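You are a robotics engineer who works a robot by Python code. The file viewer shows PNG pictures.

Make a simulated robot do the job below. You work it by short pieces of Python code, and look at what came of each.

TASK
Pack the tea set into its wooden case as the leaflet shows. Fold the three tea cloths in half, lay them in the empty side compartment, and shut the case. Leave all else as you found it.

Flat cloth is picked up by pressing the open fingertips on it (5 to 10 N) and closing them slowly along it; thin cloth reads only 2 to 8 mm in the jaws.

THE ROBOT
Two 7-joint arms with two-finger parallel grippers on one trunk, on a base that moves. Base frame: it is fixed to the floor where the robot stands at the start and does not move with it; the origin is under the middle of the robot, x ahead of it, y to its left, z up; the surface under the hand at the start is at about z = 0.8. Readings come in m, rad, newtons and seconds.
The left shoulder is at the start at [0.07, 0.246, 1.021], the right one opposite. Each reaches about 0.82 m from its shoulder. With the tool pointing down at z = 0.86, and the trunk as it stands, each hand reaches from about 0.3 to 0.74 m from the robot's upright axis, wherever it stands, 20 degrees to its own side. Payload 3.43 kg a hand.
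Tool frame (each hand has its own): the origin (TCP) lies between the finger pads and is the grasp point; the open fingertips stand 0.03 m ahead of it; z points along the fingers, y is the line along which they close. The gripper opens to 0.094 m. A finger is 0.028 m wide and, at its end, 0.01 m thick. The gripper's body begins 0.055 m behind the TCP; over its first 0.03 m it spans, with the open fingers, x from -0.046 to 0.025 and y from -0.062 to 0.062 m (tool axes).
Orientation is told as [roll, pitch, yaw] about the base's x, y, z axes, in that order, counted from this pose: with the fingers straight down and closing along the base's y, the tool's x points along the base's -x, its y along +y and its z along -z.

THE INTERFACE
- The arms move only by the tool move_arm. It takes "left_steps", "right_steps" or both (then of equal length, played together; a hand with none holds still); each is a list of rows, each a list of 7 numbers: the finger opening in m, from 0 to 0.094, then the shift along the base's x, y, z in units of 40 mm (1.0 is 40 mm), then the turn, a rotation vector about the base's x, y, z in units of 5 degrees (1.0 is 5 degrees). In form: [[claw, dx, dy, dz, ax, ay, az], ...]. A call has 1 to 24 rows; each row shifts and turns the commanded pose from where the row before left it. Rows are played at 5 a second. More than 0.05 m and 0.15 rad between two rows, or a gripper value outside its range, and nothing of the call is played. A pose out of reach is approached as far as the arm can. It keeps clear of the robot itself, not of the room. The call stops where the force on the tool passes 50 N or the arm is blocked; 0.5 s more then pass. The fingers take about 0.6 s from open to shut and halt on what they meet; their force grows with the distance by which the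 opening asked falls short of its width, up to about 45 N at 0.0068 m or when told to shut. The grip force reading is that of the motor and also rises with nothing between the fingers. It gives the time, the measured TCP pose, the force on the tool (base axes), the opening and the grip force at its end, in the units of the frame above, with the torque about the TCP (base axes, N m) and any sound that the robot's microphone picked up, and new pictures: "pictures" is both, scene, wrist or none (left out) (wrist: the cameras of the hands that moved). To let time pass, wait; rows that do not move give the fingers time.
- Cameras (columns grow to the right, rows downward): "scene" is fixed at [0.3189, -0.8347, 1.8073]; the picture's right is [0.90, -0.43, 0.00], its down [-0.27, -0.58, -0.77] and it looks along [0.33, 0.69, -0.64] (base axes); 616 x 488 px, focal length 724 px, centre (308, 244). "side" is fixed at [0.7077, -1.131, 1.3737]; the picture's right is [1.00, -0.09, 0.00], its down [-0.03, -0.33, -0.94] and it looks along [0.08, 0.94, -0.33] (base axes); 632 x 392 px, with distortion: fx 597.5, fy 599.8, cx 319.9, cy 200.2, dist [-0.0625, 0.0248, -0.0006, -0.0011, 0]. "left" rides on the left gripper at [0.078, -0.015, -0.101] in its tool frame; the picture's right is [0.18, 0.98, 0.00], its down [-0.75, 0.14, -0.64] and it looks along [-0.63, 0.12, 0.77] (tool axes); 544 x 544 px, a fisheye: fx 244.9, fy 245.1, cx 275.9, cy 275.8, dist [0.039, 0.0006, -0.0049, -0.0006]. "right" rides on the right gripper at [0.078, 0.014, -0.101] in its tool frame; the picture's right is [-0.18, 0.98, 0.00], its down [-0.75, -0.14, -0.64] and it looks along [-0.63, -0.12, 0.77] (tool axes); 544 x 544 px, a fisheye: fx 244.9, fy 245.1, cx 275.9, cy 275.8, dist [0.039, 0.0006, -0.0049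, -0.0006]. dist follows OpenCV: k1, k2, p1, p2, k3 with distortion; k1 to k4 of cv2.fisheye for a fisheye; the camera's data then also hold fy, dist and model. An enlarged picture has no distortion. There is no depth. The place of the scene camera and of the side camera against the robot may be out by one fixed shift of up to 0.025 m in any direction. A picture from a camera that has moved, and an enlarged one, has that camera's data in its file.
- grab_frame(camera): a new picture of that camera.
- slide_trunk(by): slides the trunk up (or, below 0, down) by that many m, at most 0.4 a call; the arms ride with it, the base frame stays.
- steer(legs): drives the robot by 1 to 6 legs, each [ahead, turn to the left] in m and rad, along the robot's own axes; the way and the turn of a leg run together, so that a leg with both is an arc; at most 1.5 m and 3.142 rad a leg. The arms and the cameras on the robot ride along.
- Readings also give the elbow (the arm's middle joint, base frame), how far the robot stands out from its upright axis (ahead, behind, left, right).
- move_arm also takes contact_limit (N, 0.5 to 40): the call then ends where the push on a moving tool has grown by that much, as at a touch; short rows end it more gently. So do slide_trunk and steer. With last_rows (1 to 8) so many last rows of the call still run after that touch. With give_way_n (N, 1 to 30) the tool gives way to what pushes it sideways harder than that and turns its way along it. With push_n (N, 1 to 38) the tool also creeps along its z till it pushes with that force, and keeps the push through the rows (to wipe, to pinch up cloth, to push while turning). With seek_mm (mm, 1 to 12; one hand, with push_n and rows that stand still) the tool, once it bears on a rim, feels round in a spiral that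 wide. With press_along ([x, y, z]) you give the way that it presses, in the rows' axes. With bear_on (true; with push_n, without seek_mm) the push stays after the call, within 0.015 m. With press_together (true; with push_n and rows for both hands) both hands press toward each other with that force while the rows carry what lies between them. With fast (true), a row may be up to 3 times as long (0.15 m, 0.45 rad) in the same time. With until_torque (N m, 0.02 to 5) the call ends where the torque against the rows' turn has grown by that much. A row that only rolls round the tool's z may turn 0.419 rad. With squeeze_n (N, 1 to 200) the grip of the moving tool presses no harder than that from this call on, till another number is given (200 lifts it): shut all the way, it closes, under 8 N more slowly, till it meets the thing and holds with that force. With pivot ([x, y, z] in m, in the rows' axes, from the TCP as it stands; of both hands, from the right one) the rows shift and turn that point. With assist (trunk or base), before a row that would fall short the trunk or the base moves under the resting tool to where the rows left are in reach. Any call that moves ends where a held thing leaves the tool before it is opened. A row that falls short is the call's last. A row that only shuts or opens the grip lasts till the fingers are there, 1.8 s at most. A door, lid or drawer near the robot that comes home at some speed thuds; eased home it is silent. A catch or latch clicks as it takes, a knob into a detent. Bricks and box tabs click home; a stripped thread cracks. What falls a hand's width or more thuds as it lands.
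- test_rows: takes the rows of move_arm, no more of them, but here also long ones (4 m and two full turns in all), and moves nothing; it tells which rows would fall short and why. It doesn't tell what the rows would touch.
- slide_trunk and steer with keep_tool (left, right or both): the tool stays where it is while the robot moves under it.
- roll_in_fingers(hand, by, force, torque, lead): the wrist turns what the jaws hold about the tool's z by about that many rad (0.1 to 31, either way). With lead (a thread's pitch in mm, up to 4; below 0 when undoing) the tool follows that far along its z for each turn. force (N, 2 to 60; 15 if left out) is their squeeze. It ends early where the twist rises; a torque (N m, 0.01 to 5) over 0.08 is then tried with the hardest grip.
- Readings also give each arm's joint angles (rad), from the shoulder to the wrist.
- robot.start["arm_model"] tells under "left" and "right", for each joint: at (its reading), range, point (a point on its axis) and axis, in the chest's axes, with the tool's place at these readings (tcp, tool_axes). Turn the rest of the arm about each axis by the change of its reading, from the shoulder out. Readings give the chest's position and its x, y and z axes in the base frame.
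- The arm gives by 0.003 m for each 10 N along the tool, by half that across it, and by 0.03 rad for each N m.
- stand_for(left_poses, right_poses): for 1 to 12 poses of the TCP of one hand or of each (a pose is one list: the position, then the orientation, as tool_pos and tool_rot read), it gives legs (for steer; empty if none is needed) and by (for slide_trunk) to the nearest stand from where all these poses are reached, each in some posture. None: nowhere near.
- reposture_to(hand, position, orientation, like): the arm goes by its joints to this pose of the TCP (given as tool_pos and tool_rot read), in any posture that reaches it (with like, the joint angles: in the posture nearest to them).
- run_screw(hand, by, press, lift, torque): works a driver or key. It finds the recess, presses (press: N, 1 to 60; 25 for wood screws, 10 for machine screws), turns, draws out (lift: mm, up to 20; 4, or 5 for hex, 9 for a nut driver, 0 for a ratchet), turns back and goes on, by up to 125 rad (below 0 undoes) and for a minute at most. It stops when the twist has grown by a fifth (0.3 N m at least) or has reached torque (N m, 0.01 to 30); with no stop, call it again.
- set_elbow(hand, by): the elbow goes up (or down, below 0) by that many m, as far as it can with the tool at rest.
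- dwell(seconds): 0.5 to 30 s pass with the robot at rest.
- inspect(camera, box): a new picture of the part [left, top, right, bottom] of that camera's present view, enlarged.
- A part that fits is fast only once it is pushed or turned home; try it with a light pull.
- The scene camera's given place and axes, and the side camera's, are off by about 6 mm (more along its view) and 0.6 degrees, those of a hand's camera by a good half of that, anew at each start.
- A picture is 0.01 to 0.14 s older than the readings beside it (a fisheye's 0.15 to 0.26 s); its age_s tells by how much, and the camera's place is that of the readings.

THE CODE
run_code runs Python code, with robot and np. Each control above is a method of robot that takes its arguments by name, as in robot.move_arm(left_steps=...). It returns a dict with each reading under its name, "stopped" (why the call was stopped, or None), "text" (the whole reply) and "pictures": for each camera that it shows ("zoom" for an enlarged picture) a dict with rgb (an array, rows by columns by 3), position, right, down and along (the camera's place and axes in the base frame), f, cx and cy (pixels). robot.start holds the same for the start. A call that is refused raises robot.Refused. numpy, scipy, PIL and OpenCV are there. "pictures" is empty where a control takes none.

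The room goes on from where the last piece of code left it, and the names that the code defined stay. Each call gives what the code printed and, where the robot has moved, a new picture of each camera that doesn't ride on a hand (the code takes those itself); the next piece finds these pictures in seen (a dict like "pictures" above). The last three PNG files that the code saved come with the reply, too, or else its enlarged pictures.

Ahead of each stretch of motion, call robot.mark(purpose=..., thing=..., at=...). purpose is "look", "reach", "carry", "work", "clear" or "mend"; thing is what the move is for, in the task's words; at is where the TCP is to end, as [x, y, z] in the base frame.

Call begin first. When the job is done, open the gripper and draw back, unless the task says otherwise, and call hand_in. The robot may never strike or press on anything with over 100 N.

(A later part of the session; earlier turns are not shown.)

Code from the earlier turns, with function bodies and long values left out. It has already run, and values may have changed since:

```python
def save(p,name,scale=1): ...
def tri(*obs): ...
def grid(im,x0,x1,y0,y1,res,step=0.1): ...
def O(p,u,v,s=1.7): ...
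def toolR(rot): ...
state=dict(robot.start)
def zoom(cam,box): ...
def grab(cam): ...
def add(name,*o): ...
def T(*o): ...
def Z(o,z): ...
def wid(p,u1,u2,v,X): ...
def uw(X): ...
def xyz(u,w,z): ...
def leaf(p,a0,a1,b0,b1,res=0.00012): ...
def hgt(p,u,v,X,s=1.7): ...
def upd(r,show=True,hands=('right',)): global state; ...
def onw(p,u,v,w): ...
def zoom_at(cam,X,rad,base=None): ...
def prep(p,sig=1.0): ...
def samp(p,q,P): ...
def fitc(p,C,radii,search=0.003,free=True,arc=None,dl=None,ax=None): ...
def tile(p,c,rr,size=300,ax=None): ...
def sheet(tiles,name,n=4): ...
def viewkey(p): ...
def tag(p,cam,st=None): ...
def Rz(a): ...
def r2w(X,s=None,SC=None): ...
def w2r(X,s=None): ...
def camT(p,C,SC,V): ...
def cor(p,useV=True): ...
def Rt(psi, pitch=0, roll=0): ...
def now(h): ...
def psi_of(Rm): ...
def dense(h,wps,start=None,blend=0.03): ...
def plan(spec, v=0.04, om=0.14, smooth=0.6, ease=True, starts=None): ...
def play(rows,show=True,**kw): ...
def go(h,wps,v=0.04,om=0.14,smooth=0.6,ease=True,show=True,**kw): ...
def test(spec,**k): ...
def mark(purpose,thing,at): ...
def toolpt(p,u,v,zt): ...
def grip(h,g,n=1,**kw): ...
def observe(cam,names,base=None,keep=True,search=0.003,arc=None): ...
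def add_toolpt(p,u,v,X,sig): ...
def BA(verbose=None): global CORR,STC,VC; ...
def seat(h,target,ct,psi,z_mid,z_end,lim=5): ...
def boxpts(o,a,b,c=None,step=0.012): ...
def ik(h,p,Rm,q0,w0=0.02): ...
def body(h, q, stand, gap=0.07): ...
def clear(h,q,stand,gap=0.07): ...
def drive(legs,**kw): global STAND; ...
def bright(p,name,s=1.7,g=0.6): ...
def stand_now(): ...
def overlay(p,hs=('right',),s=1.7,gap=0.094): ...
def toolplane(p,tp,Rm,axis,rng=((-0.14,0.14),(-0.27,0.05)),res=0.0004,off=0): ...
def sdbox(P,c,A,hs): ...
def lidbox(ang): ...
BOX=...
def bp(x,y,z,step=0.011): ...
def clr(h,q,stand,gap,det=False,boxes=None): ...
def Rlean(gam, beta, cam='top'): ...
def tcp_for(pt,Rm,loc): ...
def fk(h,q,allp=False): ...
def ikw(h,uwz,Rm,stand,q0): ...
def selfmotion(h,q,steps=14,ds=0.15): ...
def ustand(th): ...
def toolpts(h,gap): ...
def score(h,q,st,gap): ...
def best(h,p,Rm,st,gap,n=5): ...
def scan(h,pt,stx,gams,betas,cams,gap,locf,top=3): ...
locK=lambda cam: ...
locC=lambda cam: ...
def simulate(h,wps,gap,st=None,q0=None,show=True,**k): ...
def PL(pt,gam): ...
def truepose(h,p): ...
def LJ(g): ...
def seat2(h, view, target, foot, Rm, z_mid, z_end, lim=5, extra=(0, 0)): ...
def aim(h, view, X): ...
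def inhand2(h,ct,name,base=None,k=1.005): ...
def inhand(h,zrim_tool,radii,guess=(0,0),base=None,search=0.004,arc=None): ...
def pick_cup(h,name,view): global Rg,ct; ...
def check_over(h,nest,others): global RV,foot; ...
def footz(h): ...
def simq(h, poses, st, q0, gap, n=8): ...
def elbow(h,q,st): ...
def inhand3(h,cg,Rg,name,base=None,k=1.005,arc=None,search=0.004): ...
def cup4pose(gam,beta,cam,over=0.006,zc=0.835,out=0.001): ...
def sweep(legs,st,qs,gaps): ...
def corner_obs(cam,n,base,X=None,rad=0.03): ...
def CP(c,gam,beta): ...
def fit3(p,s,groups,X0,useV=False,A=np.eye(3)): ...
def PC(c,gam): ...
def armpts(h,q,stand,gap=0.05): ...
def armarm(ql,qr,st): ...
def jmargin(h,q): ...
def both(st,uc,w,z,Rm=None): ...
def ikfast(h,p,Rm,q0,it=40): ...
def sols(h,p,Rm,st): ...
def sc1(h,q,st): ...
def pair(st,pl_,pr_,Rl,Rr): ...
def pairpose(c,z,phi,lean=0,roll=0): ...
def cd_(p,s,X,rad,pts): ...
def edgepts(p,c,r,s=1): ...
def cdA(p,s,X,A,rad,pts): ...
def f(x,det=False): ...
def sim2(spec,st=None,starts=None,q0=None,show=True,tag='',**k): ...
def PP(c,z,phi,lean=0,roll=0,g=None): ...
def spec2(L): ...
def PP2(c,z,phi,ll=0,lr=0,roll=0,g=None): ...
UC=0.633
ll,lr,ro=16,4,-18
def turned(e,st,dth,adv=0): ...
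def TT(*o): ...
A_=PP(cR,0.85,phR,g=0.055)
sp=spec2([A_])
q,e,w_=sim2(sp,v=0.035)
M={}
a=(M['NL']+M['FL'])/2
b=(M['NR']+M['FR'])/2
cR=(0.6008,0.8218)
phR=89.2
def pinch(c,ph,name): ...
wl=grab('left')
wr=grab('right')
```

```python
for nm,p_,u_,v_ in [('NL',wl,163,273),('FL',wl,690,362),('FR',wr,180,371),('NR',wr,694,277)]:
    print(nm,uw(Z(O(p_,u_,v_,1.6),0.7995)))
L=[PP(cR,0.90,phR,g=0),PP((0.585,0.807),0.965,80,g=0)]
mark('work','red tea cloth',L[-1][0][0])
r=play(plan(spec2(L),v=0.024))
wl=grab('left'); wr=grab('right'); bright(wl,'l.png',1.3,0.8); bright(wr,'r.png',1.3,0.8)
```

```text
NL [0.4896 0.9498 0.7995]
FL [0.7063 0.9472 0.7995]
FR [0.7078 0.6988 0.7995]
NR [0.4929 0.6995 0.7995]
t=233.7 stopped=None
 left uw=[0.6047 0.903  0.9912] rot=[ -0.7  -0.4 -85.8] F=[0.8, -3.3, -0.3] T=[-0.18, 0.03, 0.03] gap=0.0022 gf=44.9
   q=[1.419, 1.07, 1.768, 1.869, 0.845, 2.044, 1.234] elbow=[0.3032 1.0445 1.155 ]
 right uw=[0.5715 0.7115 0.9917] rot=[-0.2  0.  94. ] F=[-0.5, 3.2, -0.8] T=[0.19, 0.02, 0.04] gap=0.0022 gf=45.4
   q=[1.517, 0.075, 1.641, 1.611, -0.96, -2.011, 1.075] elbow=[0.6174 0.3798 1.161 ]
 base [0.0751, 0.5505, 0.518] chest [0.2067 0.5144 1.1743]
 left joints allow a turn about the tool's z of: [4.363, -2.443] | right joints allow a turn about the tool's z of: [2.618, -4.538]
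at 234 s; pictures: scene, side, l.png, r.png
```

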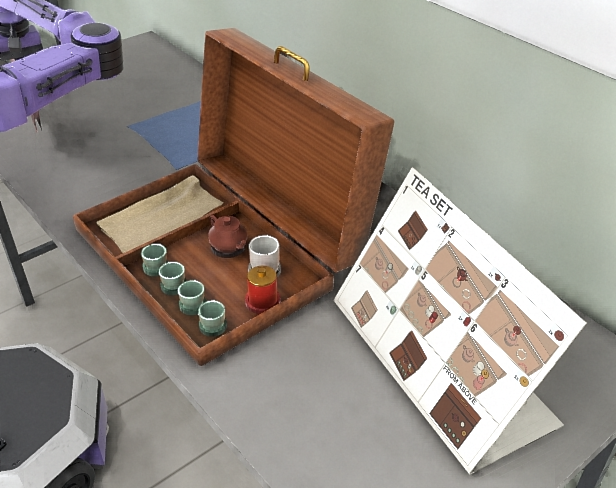

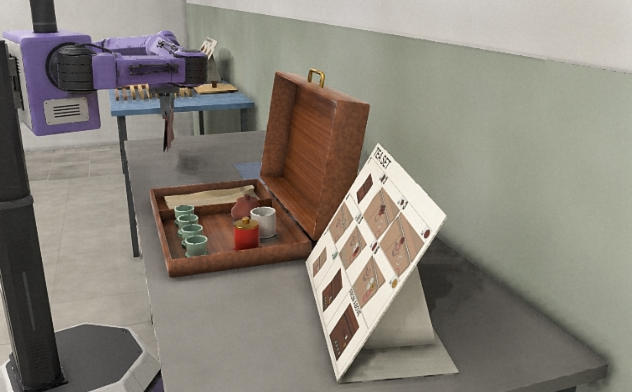

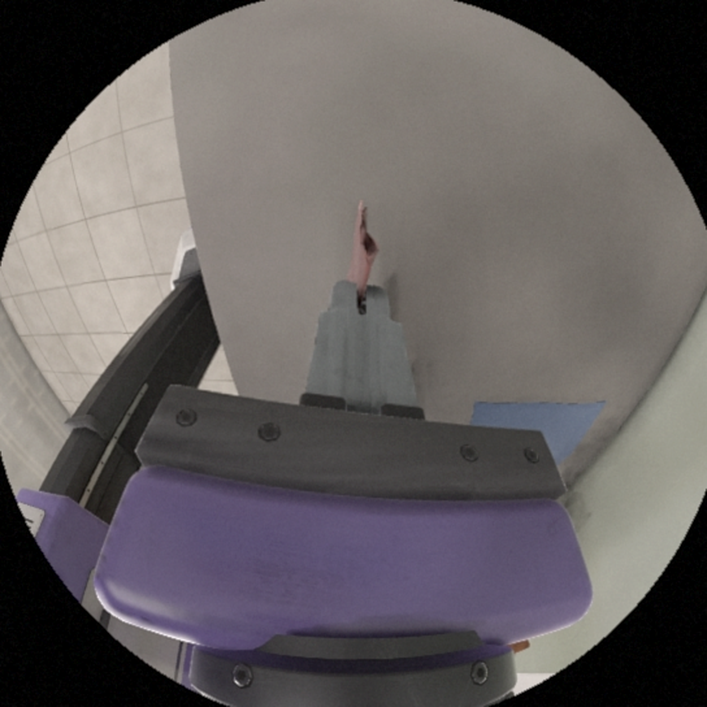

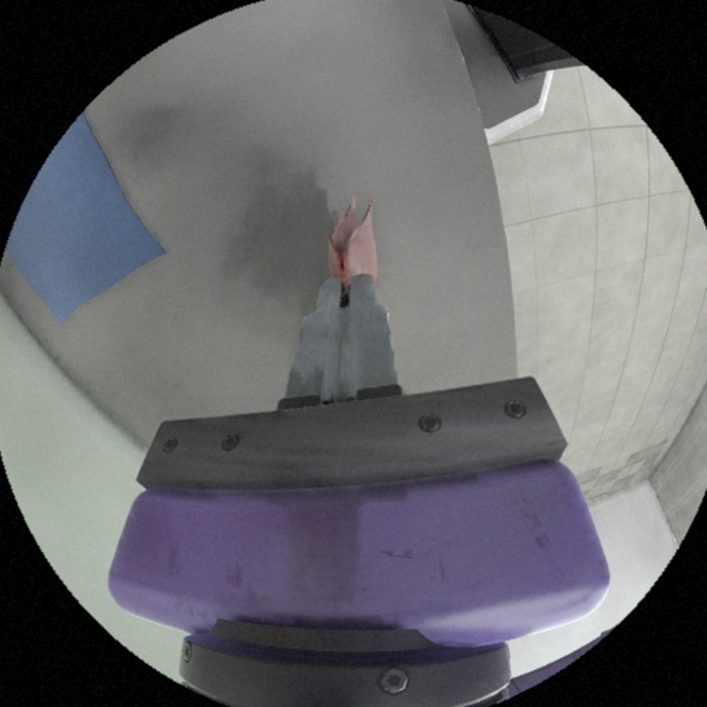

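```python
import time
t0=time.time()
cB=(0.891,0.534); phB=-1.5
def ps(c,z,phi,ll=0,lr=0,ro=0):
    a,b=PP2(c,z,phi,ll,lr,ro); return a[0],b[0],a[1],b[1]
st=stand_now()
for th in (-31,-20,-10,0):
    for adv in (0.08,0.12,0.16):
        for z in (1.173,):
            s=(st[0]+adv*np.cos(np.radians(th)),st[1]+adv*np.sin(np.radians(th)),th,z)
            print(np.round(s,3),'blue %.3f'%pair(s,*ps(cB,0.802,phB))[0],'ustand %.3f'%ustand(th))
print(time.time()-t0)
```

```text
[  0.273   0.472 -31.      1.173] blue -0.880 ustand 0.407
[  0.307   0.451 -31.      1.173] blue -0.880 ustand 0.407
[  0.342   0.431 -31.      1.173] blue -0.880 ustand 0.407
[  0.28    0.486 -20.      1.173] blue -0.880 ustand 0.431
[  0.317   0.472 -20.      1.173] blue -0.880 ustand 0.431
[  0.355   0.459 -20.      1.173] blue -0.880 ustand 0.431
[  0.283   0.499 -10.      1.173] blue -0.990 ustand 0.452
[  0.323   0.492 -10.      1.173] blue 0.023 ustand 0.452
[  0.362   0.485 -10.      1.173] blue 0.033 ustand 0.452
[0.284 0.513 0.    1.173] blue -0.990 ustand 0.472
[0.324 0.513 0.    1.173] blue -0.990 ustand 0.472
[0.364 0.513 0.    1.173] blue 0.017 ustand 0.472
0.6283681392669678
at 234 s; pictures: none, as the robot has not moved
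```

```python
t0=time.time()
def layscore(s): return min(pair(s,*ps((UC,0.2),0.93,0,16,4))[0],pair(s,*ps((UC,0.305),0.835,0,16,4,-18))[0])
for u in (0.33,0.36,0.39):
    for w in (0.44,0.48,0.52,0.56):
        bl=[(pair((u,w,th,1.173),*ps(cB,0.802,phB))[0],th) for th in (-30,-20,-10,0,10)]
        la=[(layscore((u,w,th,1.173)),th) for th in (-70,-60,-50,-40,-30,-20)]
        print(u,w,'blue',' '.join('%d:%.3f'%(t,v) for v,t in bl),'| lay',' '.join('%d:%.3f'%(t,v) for v,t in la))
print(time.time()-t0)
```

```text
0.33 0.44 blue -30:-0.880 -20:-0.880 -10:0.016 0:-0.021 10:-0.990 | lay -70:-0.990 -60:-0.990 -50:-0.990 -40:0.005 -30:-0.880 -20:-0.880
0.33 0.48 blue -30:-0.880 -20:-0.880 -10:0.029 0:-0.990 10:-0.990 | lay -70:-0.990 -60:-0.990 -50:0.013 -40:0.020 -30:-0.880 -20:-0.880
0.33 0.52 blue -30:-0.880 -20:0.019 -10:0.027 0:-0.990 10:-0.990 | lay -70:-0.990 -60:0.008 -50:0.020 -40:0.020 -30:0.005 -20:-0.880
0.33 0.56 blue -30:-0.880 -20:0.033 -10:0.014 0:-0.990 10:-0.990 | lay -70:0.004 -60:0.020 -50:0.020 -40:0.020 -30:0.015 -20:-0.990
0.36 0.44 blue -30:-0.880 -20:-0.880 -10:0.025 0:0.020 10:-0.990 | lay -70:-0.990 -60:-0.990 -50:-0.990 -40:-0.018 -30:-0.880 -20:-0.880
0.36 0.48 blue -30:-0.880 -20:0.009 -10:0.033 0:0.018 10:-0.990 | lay -70:-0.990 -60:-0.990 -50:0.001 -40:0.008 -30:-0.880 -20:-0.880
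0.36 0.52 blue -30:-0.880 -20:0.030 -10:0.033 0:0.006 10:-0.990 | lay -70:-0.990 -60:0.001 -50:0.020 -40:0.017 -30:-0.880 -20:-0.880
0.36 0.56 blue -30:0.013 -20:0.033 -10:0.033 0:-0.990 10:-0.990 | lay -70:-0.990 -60:0.020 -50:0.020 -40:0.020 -30:-0.880 -20:-0.990
0.39 0.44 blue -30:-0.880 -20:-0.880 -10:0.032 0:0.033 10:0.006 | lay -70:-0.990 -60:-0.990 -50:-0.990 -40:-0.880 -30:-0.880 -20:-0.880
0.39 0.48 blue -30:-0.880 -20:0.019 -10:0.033 0:0.033 10:-0.007 | lay -70:-0.990 -60:-0.990 -50:-0.990 -40:-0.880 -30:-0.880 -20:-0.880
0.39 0.52 blue -30:0.006 -20:0.033 -10:0.033 0:0.033 10:-0.990 | lay -70:-0.990 -60:-0.990 -50:0.012 -40:-0.880 -30:-0.880 -20:-0.880
0.39 0.56 blue -30:0.024 -20:0.033 -10:0.033 0:0.033 10:-0.990 | lay -70:-0.990 -60:0.020 -50:0.020 -40:0.008 -30:-0.880 -20:-0.990
9.570158004760742
at 234 s; pictures: none, as the robot has not moved
```

```python
_clr0=clr
def clr(h,q,stand,gap,det=False,boxes=None):
    tcp,Rm,pts,axs=fk(h,q,True); A=Rz(np.radians(stand[2])); o=np.array([stand[0],stand[1],stand[3]])
    fin,bod=toolpts(h,gap)
    S=[pts[1]+t*(pts[3]-pts[1]) for t in np.linspace(0,1,7)]+[pts[3]+t*(pts[5]-pts[3]) for t in np.linspace(0.08,1,14)]+[tcp+Rm@[0,0,z] for z in(-0.115,-0.135,-0.16)]
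    rad=np.array([0.05]*6+[0.062]+[0.05]*4+[0.042]*9+[0.05]+[0.038]*3)
    G={'fin':((fin@Rm.T+tcp)@A.T+o,0),'body':((bod@Rm.T+tcp)@A.T+o,0),'arm':(np.array(S)@A.T+o,rad)}
    D={}
    for g,(P,r_) in G.items():
        for b,bx in (boxes or BOX).items():
            if g=='fin' and b=='table': continue
            D[g+'-'+b]=float((sdbox(P,*bx)-r_).min())
    ch=(np.array([0.04,0,-0.04]),np.eye(3),np.array([0.095,0.165,0.14]))
    D['arm-chest']=float((sdbox(np.array(S)[7:],*ch)-rad[7:]).min()); D['body-chest']=float(sdbox(bod@Rm.T+tcp,*ch).min())
    if det: return {k:round(v,3) for k,v in sorted(D.items(),key=lambda kv:kv[1])[:(det if det>1 else 6)]}
    return min(D.values())
def moved(e,st,legs):
    u,w,th,z=st; th=np.radians(th)
    for L_,T_ in legs:
        for i in range(40):
            th+=T_/80; u+=L_/40*np.cos(th); w+=L_/40*np.sin(th); th+=T_/80
    s2=(u,w,np.degrees(th),z); return rel(e,st,s2),s2
def rel(e,sa,sb):
    A=Rz(np.radians(sb[2]-sa[2])); oa=np.array([sa[0],sa[1],sa[3]]); ob=np.array([sb[0],sb[1],sb[3]])
    return {h:(A@(v[0]-oa)+ob,A@v[1],v[2]) for h,v in e.items()}
def asE(pp): return {'left':pp[0],'right':pp[1]}
def asP(e): return e['left'],e['right']
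HS=0.096
st=stand_now()
def seq(adv,thL,thB,cw=(0.633,0.37),show=True):
    legs=[[adv,0],[0,np.radians(thL-st[2])]]
    _,sL=moved({},st,legs)
    C=asE(PP2(cw,0.965,3,ll,lr,g=0)); C0=rel(C,sL,st)
    q,e,_=sim2(spec2([asP(C0)]),tag='retract',v=0.03)
    sweep(legs,st,q,{'left':0,'right':0})
    e=rel(e,st,sL)
    L=[PP2((UC,0.28),0.965,0,ll,lr,g=0),PP2((UC,0.201),0.938,0,ll,lr,g=0),PP2((UC,0.261),0.872,0,ll,lr,ro*0.6,g=0),PP2((UC,0.308),0.828,0,ll,lr,ro,g=0)]
    q,e,_=sim2(spec2(L),st=sL,starts=e,q0=q,tag='lay',v=0.02,smooth=0.2)
    L=[PP2((UC,0.32),0.862,0,ll,lr,ro,g=0.024),PP2((0.64,0.35),0.94,0,ll,lr,-6,g=0.05)]
    q,e,_=sim2(spec2(L),st=sL,starts=e,q0=q,tag='rel',v=0.02,smooth=0.2)
    legs=[[0,np.radians(thB-thL)]]; sweep(legs,sL,q,{'left':0.05,'right':0.05}); e,sB=moved(e,sL,legs)
    L=[PP(cB,0.87,phB,g=0.055),PP(cB,0.802,phB,g=0.055),PP(cB,0.93,phB,g=0),asP(rel(C,sL,sB))]
    q,e,_=sim2(spec2(L),st=sB,starts=e,q0=q,tag='blue',v=0.025,smooth=0.1)
    legs=[[0,np.radians(thL-thB)]]; sweep(legs,sB,q,{'left':0.0,'right':0.0}); e,_=moved(e,sB,legs)
    L=[PP2((UC,0.28),0.965,0,ll,lr,g=0),PP2((UC,0.201),0.938,0,ll,lr,g=0),PP2((UC,0.261),0.872,0,ll,lr,ro*0.6,g=0),PP2((UC,0.308),0.828,0,ll,lr,ro,g=0)]
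    q,e,_=sim2(spec2(L),st=sL,starts=e,q0=q,tag='lay2',v=0.02,smooth=0.2)
    return q,e,sL
seq(0.135,-48,-17);
```

```text
retract 7 rows; err {'l': 0.0, 'r': 0.0001} jm {'l': 0.63, 'r': 0.5} dq {'l': 0.09, 'r': 0.12} 
    q [1.53 0.9  1.62 2.31 0.55 2.24 1.48] [ 1.61  0.31  1.58  2.25 -1.   -1.86  1.63] 
    {'r:body-chest': (0.042, 6), 'armarm': (0.047, 6), 'r:arm-chest': (0.078, 6), 'r:arm-lid': (0.16, 3), 'l:arm-chest': (0.163, 6), 'l:body-chest': (0.176, 6)}
end 0.335 0.549 -48.0 column u max 0.376 {'r:arm-lid': 0.036, 'r:body-chest': 0.042, 'l:body-lid': 0.051, 'l:fin-lid': 0.07, 'r:arm-chest': 0.078}
lay 19 rows; err {'l': 0.0, 'r': 0.0001} jm {'l': 0.63, 'r': 0.65} dq {'l': 0.08, 'r': 0.08} 
    q [1.09 0.88 1.57 2.2  0.21 1.63 1.71] [ 1.37  0.25  1.27  2.14 -1.46 -2.01  1.8 ] 
    {'l:fin-case': (0.012, 18), 'r:fin-case': (0.015, 18), 'l:fin-wL': (0.016, 18), 'r:fin-wL': (0.018, 18), 'l:body-lid': (0.02, 18), 'r:fin-wN': (0.025, 18)}
rel 8 rows; err {'l': 0.0001, 'r': 0.0} jm {'l': 0.79, 'r': 0.62} dq {'l': 0.08, 'r': 0.07} 
    q [1.41 0.92 1.65 2.3  0.48 2.07 1.48] [ 1.52  0.27  1.55  2.22 -1.08 -2.    1.77] 
    {'l:fin-wL': (0.013, 1), 'r:fin-wL': (0.014, 1), 'l:fin-case': (0.019, 0), 'l:body-lid': (0.022, 0), 'r:fin-case': (0.022, 0), 'r:fin-wN': (0.027, 0)}
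end 0.335 0.549 -17.0 column u max 0.373 {'l:body-lid': 0.035, 'l:fin-lid': 0.039, 'r:body-chest': 0.042, 'r:arm-chest': 0.076, 'l:arm-lid': 0.091}
blue 29 rows; err {'l': 0.0001, 'r': 0.0} jm {'l': 0.63, 'r': 0.32} dq {'l': 0.19, 'r': 0.12} 
    q [1.53 0.9  1.62 2.31 0.56 2.23 1.48] [ 1.47  0.31  1.66  2.25 -0.99 -2.01  1.71] 
    {'l:body-wall': (0.034, 10), 'r:body-chest': (0.042, 28), 'armarm': (0.043, 12), 'r:arm-chest': (0.078, 28), 'l:arm-wall': (0.085, 10), 'r:arm-lid': (0.089, 11)}
end 0.335 0.549 -48.0 column u max 0.376 {'r:body-chest': 0.042, 'l:body-lid': 0.051, 'l:fin-lid': 0.07, 'r:arm-chest': 0.078, 'l:arm-lid': 0.105}
lay2 19 rows; err {'l': 0.0, 'r': 0.0001} jm {'l': 0.63, 'r': 0.69} dq {'l': 0.08, 'r': 0.07} 
    q [1.1  0.88 1.57 2.2  0.21 1.63 1.72] [ 1.22  0.29  1.37  2.14 -1.47 -2.18  1.82] 
    {'l:fin-case': (0.012, 18), 'r:fin-case': (0.015, 18), 'l:fin-wL': (0.016, 18), 'r:fin-wL': (0.018, 18), 'l:body-lid': (0.02, 18), 'r:fin-wN': (0.025, 18)}
at 234 s; pictures: none, as the robot has not moved
```

```python
st=stand_now(); thL,thB=-48,-17
legs=[[0.135,0],[0,np.radians(thL-st[2])]]
_,sL=moved({},st,legs)
C=asE(PP2((0.633,0.37),0.965,3,ll,lr,g=0)); C0=rel(C,sL,st)
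mark('carry','red tea cloth',PP2((UC,0.308),0.828,0,ll,lr,ro)[0][0])
r=play(plan(spec2([asP(C0)]),v=0.03))
qs={h:np.array(state[h+'_joint angles']) for h in('left','right')}
sweep(legs,stand_now(),qs,{'left':0,'right':0})
```

```text
t=236.6 stopped=None
 left uw=[0.5364 0.7818 0.9941] rot=[  0.2  15.8 -99.8] F=[1.2, -1.5, -0.1] T=[-0.15, 0.24, 0.11] gap=0.0022 gf=44.8
   q=[1.534, 0.908, 1.625, 2.314, 0.562, 2.229, 1.47] elbow=[0.3481 1.0259 1.166 ]
 right uw=[0.4616 0.6113 0.9943] rot=[-0.1 -3.8 80.6] F=[-0.1, 1.1, -0.3] T=[0.18, -0.04, 0.01] gap=0.0022 gf=45.2
   q=[1.623, 0.311, 1.578, 2.246, -0.991, -1.847, 1.63] elbow=[0.629  0.3118 1.187 ]
 base [0.0751, 0.5505, 0.518] chest [0.2067 0.5145 1.1716]
 left joints allow a turn about the tool's z of: [4.887, -2.094] | right joints allow a turn about the tool's z of: [2.793, -5.236]
end 0.335 0.549 -48.0 column u max 0.376 {'r:arm-lid': 0.037, 'r:body-chest': 0.041, 'l:body-lid': 0.05, 'l:fin-lid': 0.069, 'r:arm-chest': 0.078}
at 237 s; pictures: scene, side
```

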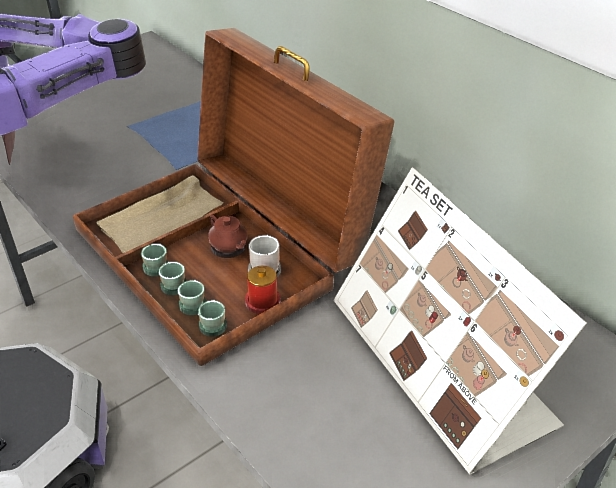

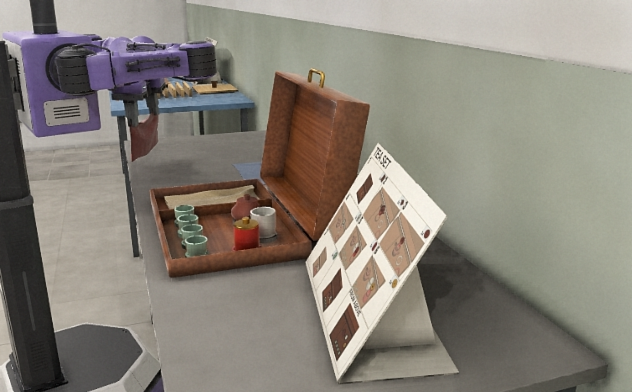

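```python
st=stand_now()
legs=[[0.135,-0.15],[0,np.radians(thL-st[2])+0.15]]
sweep(legs,st,qs,{'left':0,'right':0})
r=drive(legs); print(stand_now())
wl=grab('left'); wr=grab('right'); bright(wl,'l.png',1.6,0.8); bright(wr,'r.png',1.6,0.8)
```

```text
end 0.337 0.539 -48.0 column u max 0.378 {'r:body-chest': 0.041, 'l:body-lid': 0.045, 'l:fin-lid': 0.063, 'r:arm-lid': 0.067, 'r:arm-chest': 0.078}
t=241.3 stopped=None
 left uw=[0.7272 0.3642 0.9942] rot=[   0.1   16.  -163.3] F=[-1.0, -1.3, -0.2] T=[0.08, 0.22, 0.09] gap=0.0025 gf=45.6
   q=[1.538, 0.904, 1.62, 2.314, 0.56, 2.234, 1.471] elbow=[0.8621 0.6406 1.167 ]
 right uw=[0.5415 0.355  0.9946] rot=[-0.1 -3.8 17. ] F=[1.3, 0.5, -0.4] T=[0.06, -0.15, 0.02] gap=0.0022 gf=44.8
   q=[1.627, 0.312, 1.576, 2.244, -0.991, -1.845, 1.627] elbow=[0.3473 0.0718 1.188 ]
 base [0.1972, 0.6062, -0.594] chest [0.3414 0.5411 1.1716]
(np.float64(0.33902699322435154), np.float64(0.5402044883614512), np.float64(-48.19553955079051), np.float64(1.1716))
at 242 s; pictures: scene, side, l.png, r.png
```

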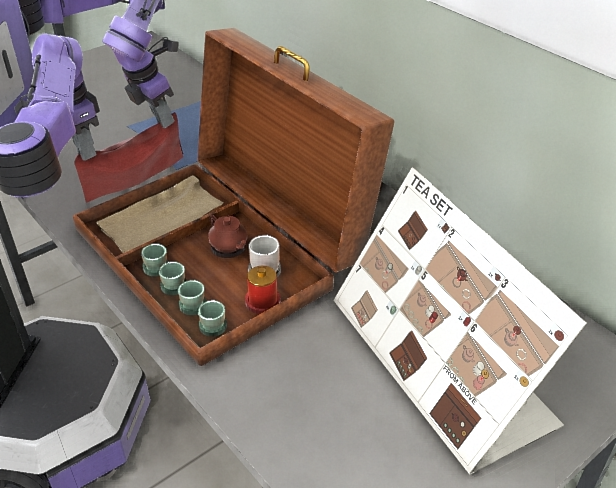

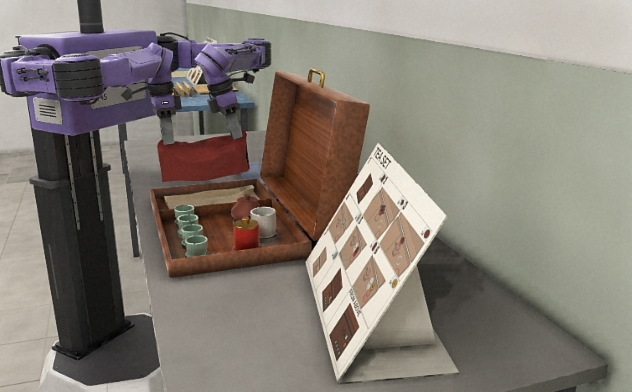

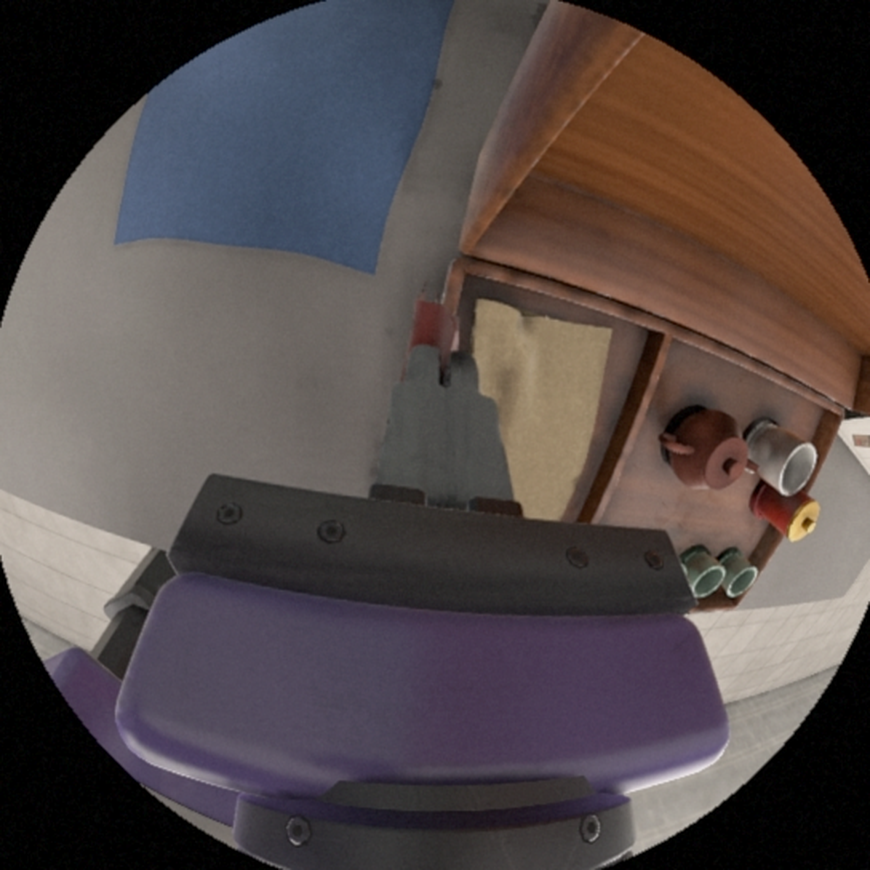

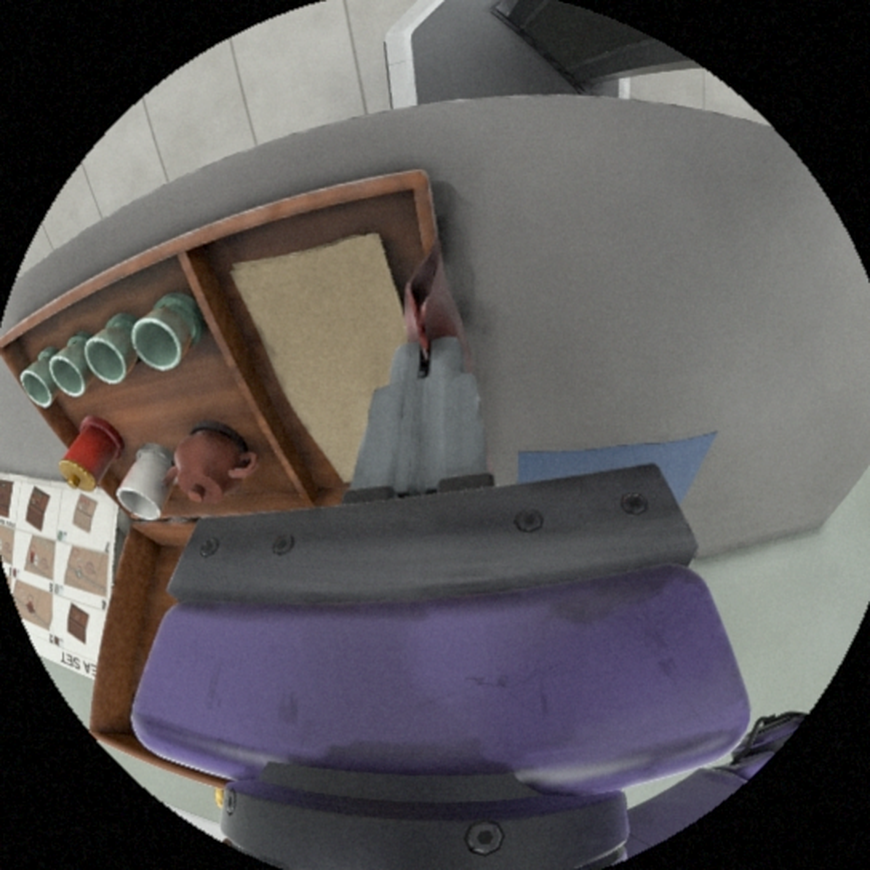

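```python
for nm,p_,u_,v_,z_ in [('bNL (0.7673,0.6621)',wl,114,245,0.7995),('bNR (0.7636,0.4126)',wl,375,275,0.7995),('y free far (0.7694,0.22)',wl,612,329,0.8125),('y near edge (0.5159,0.2012)',wr,232,265,0.8145),('y near fold (0.5175,0.3178)',wr,379,234,0.8145)]:
    print(nm,uw(Z(O(p_,u_,v_,1.6),z_)))
L=[PP2((UC+0.001,0.28),0.965,0,ll,lr,g=0),PP2((UC+0.001,0.203),0.938,0,ll,lr,g=0)]
q,e,w_=sim2(spec2(L),v=0.022)
```

```text
bNL (0.7673,0.6621) [0.7681 0.6621 0.7995]
bNR (0.7636,0.4126) [0.7649 0.4135 0.7995]
y free far (0.7694,0.22) [0.77   0.2201 0.8125]
y near edge (0.5159,0.2012) [0.5138 0.2028 0.8145]
y near fold (0.5175,0.3178) [0.5174 0.3187 0.8145]
 9 rows; err {'l': 0.0, 'r': 0.0001} jm {'l': 0.63, 'r': 0.75} dq {'l': 0.09, 'r': 0.07} 
    q [1.5  0.41 1.59 1.69 0.54 2.12 1.38] [ 1.48  0.73  1.62  2.18 -1.08 -1.87  1.21] 
    {'l:body-lid': (0.043, 7), 'l:arm-lid': (0.043, 8), 'armarm': (0.046, 0), 'r:body-chest': (0.049, 0), 'l:fin-pot': (0.064, 8), 'l:fin-lid': (0.066, 8)}
at 242 s; pictures: none, as the robot has not moved
```

```python
mark('carry','red tea cloth',L[-1][0][0])
r=play(plan(spec2(L),v=0.022))
wl=grab('left'); wr=grab('right'); bright(wl,'l.png',1.6,0.8); bright(wr,'r.png',1.6,0.8)
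a=zoom_at('scene',xyz(0.635,0.23,0.9),0.2); save(a,'a.png',1.3)
```

```text
t=244.7 stopped=None
 left uw=[0.723  0.2035 0.9667] rot=[   0.    16.1 -165.6] F=[-0.6, -1.3, 0.3] T=[0.11, 0.19, 0.09] gap=0.0025 gf=45.1
   q=[1.499, 0.405, 1.581, 1.686, 0.539, 2.114, 1.386] elbow=[0.8211 0.5035 1.154 ]
 right uw=[0.5375 0.2031 0.9679] rot=[ 0.1 -4.2 14.5] F=[0.6, 1.2, -0.4] T=[-0.12, -0.12, 0.01] gap=0.0022 gf=45.1
   q=[1.473, 0.73, 1.613, 2.183, -1.094, -1.857, 1.194] elbow=[0.232 0.036 1.152]
 base [0.1972, 0.6062, -0.592] chest [0.3412 0.541  1.1736]
 left joints allow a turn about the tool's z of: [4.712, -2.269] | right joints allow a turn about the tool's z of: [3.491, -4.712]
at 246 s; pictures: scene, side, l.png, r.png, a.png
```

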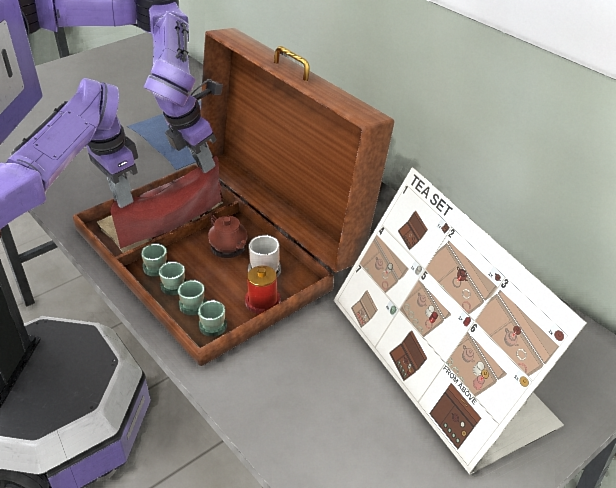

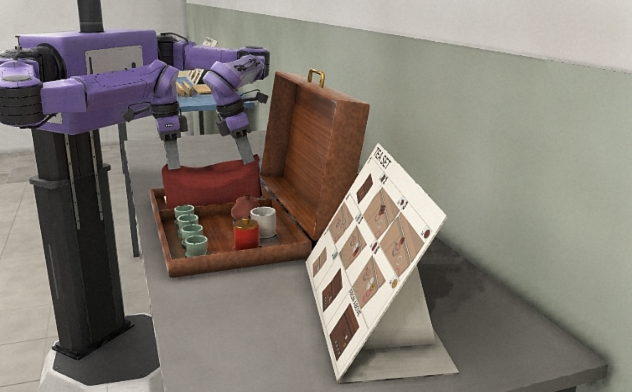

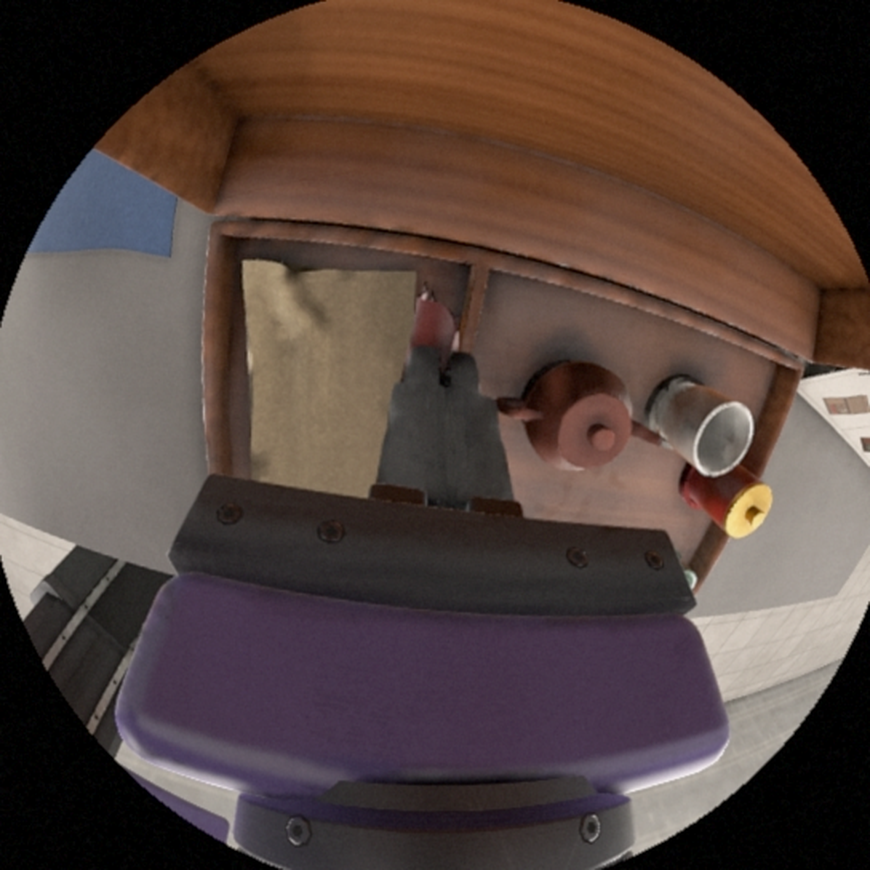

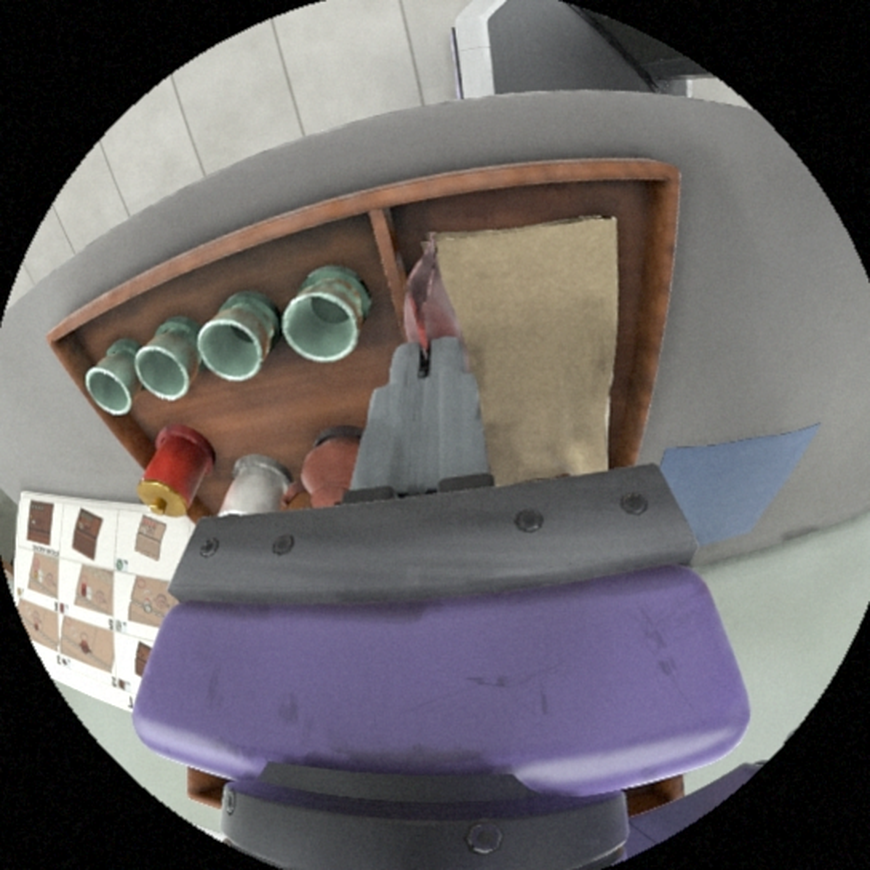

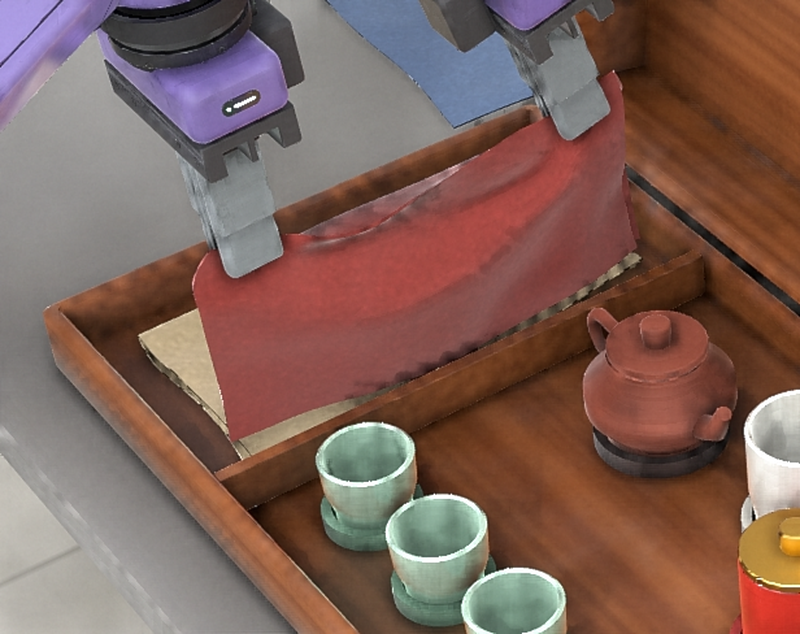

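```python
HS=0.0985
L=[PP2((UC+0.003,0.203),0.931,0,ll,lr,0,g=0)]
r=play(plan(spec2(L),v=0.004,smooth=0.3))
wl=grab('left'); wr=grab('right'); bright(wl,'l.png',1.6,0.8); bright(wr,'r.png',1.6,0.8)
a=zoom_at('scene',xyz(0.635,0.23,0.9),0.2); save(a,'a.png',1.3)
```

```text
t=246.9 stopped=None
 left uw=[0.7269 0.2021 0.9605] rot=[  -0.1   15.7 -166.1] F=[-4.0, -2.2, 0.3] T=[0.06, 0.35, 0.1] gap=0.0025 gf=44.6
   q=[1.487, 0.41, 1.583, 1.676, 0.541, 2.094, 1.375] elbow=[0.8213 0.5045 1.151 ]
 right uw=[0.538  0.2035 0.9612] rot=[-0.2 -4.3 14.1] F=[4.3, 1.6, -0.3] T=[-0.01, -0.25, 0.04] gap=0.0022 gf=45.2
   q=[1.464, 0.728, 1.6, 2.183, -1.124, -1.845, 1.201] elbow=[0.233  0.0358 1.149 ]
 base [0.1972, 0.6062, -0.592] chest [0.341  0.5405 1.1736]
 left joints allow a turn about the tool's z of: [4.712, -2.443] | right joints allow a turn about the tool's z of: [3.491, -4.712]
at 247 s; pictures: scene, side, l.png, r.png, a.png
```

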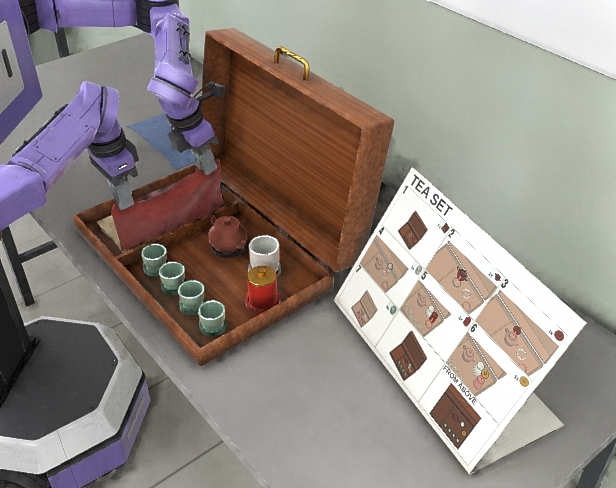

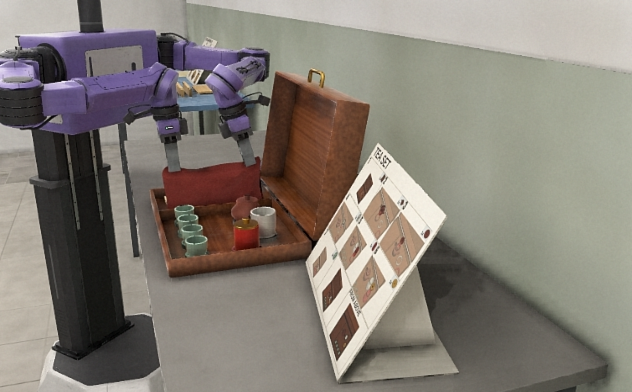

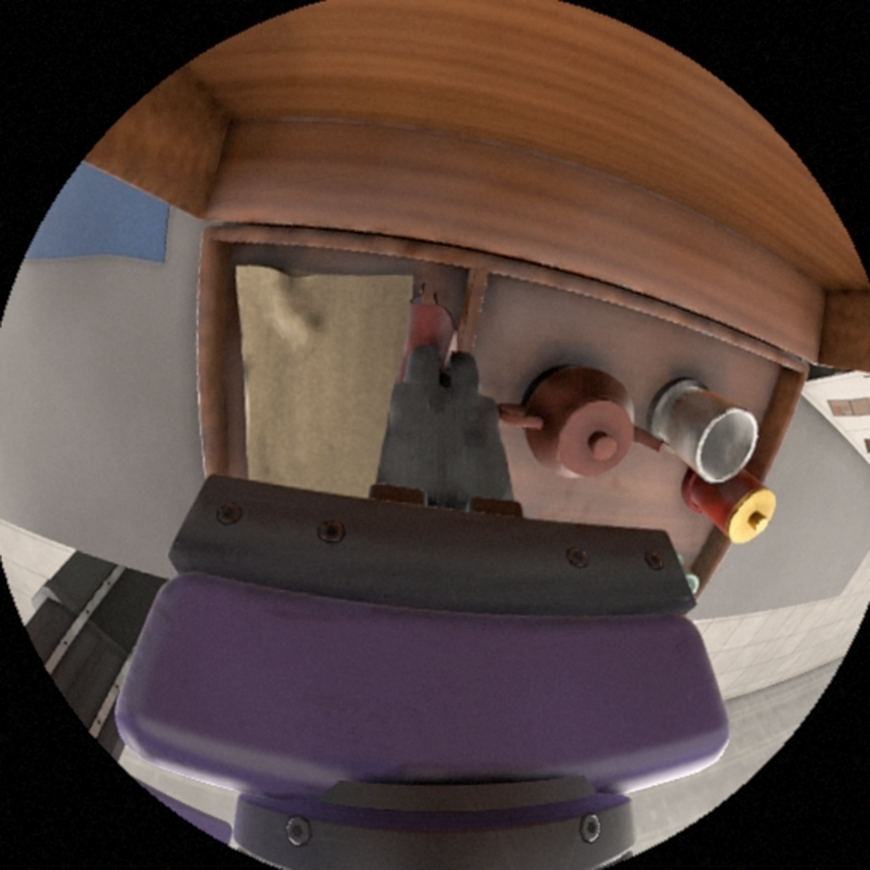

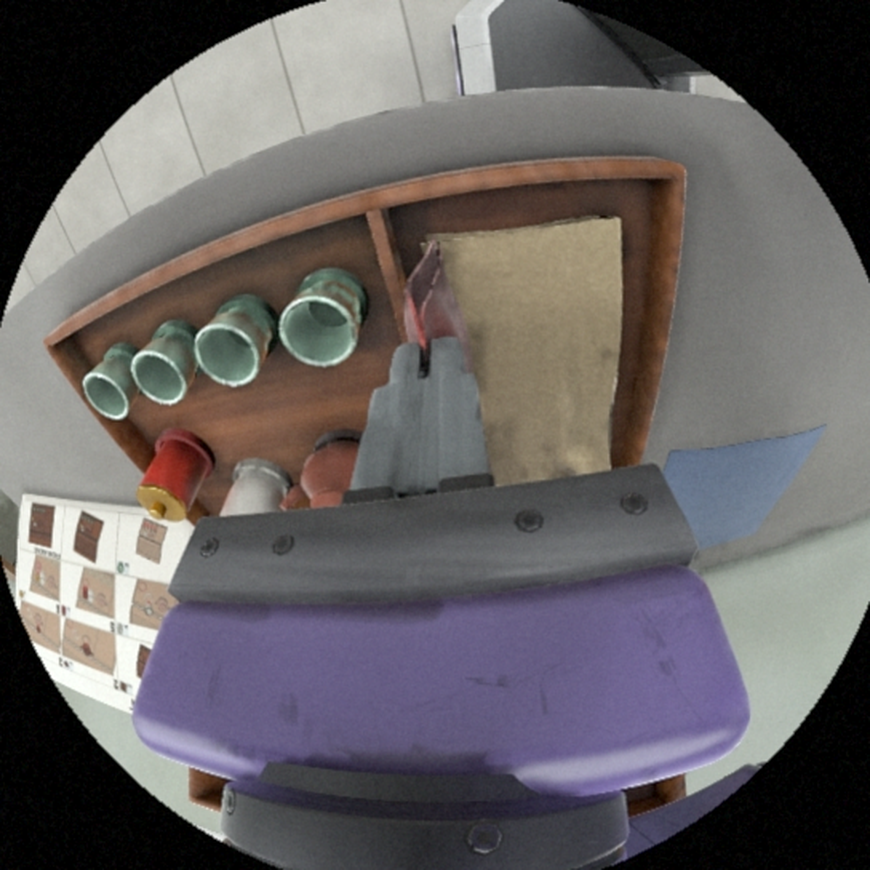

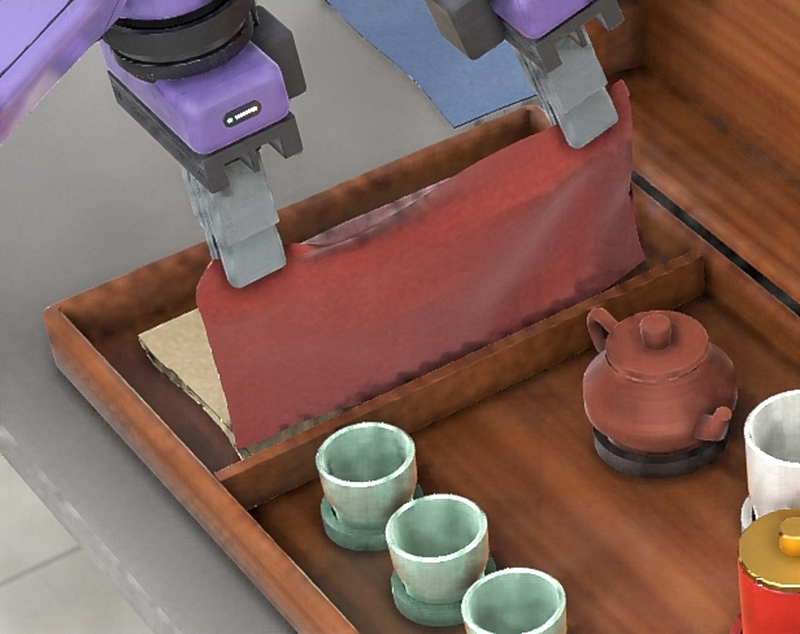

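```python
a=zoom_at('scene',xyz(0.62,0.21,0.95),0.085); bright(a,'a.png',1.4,0.8)
b=zoom_at('side',xyz(0.635,0.21,0.93),0.15); bright(b,'b.png',1.5,0.7)
c=zoom('right',[220,140,330,250]); bright(c,'c.png',1.4,0.8)
```

```text
at 247 s; pictures: a.png, b.png, c.png
```

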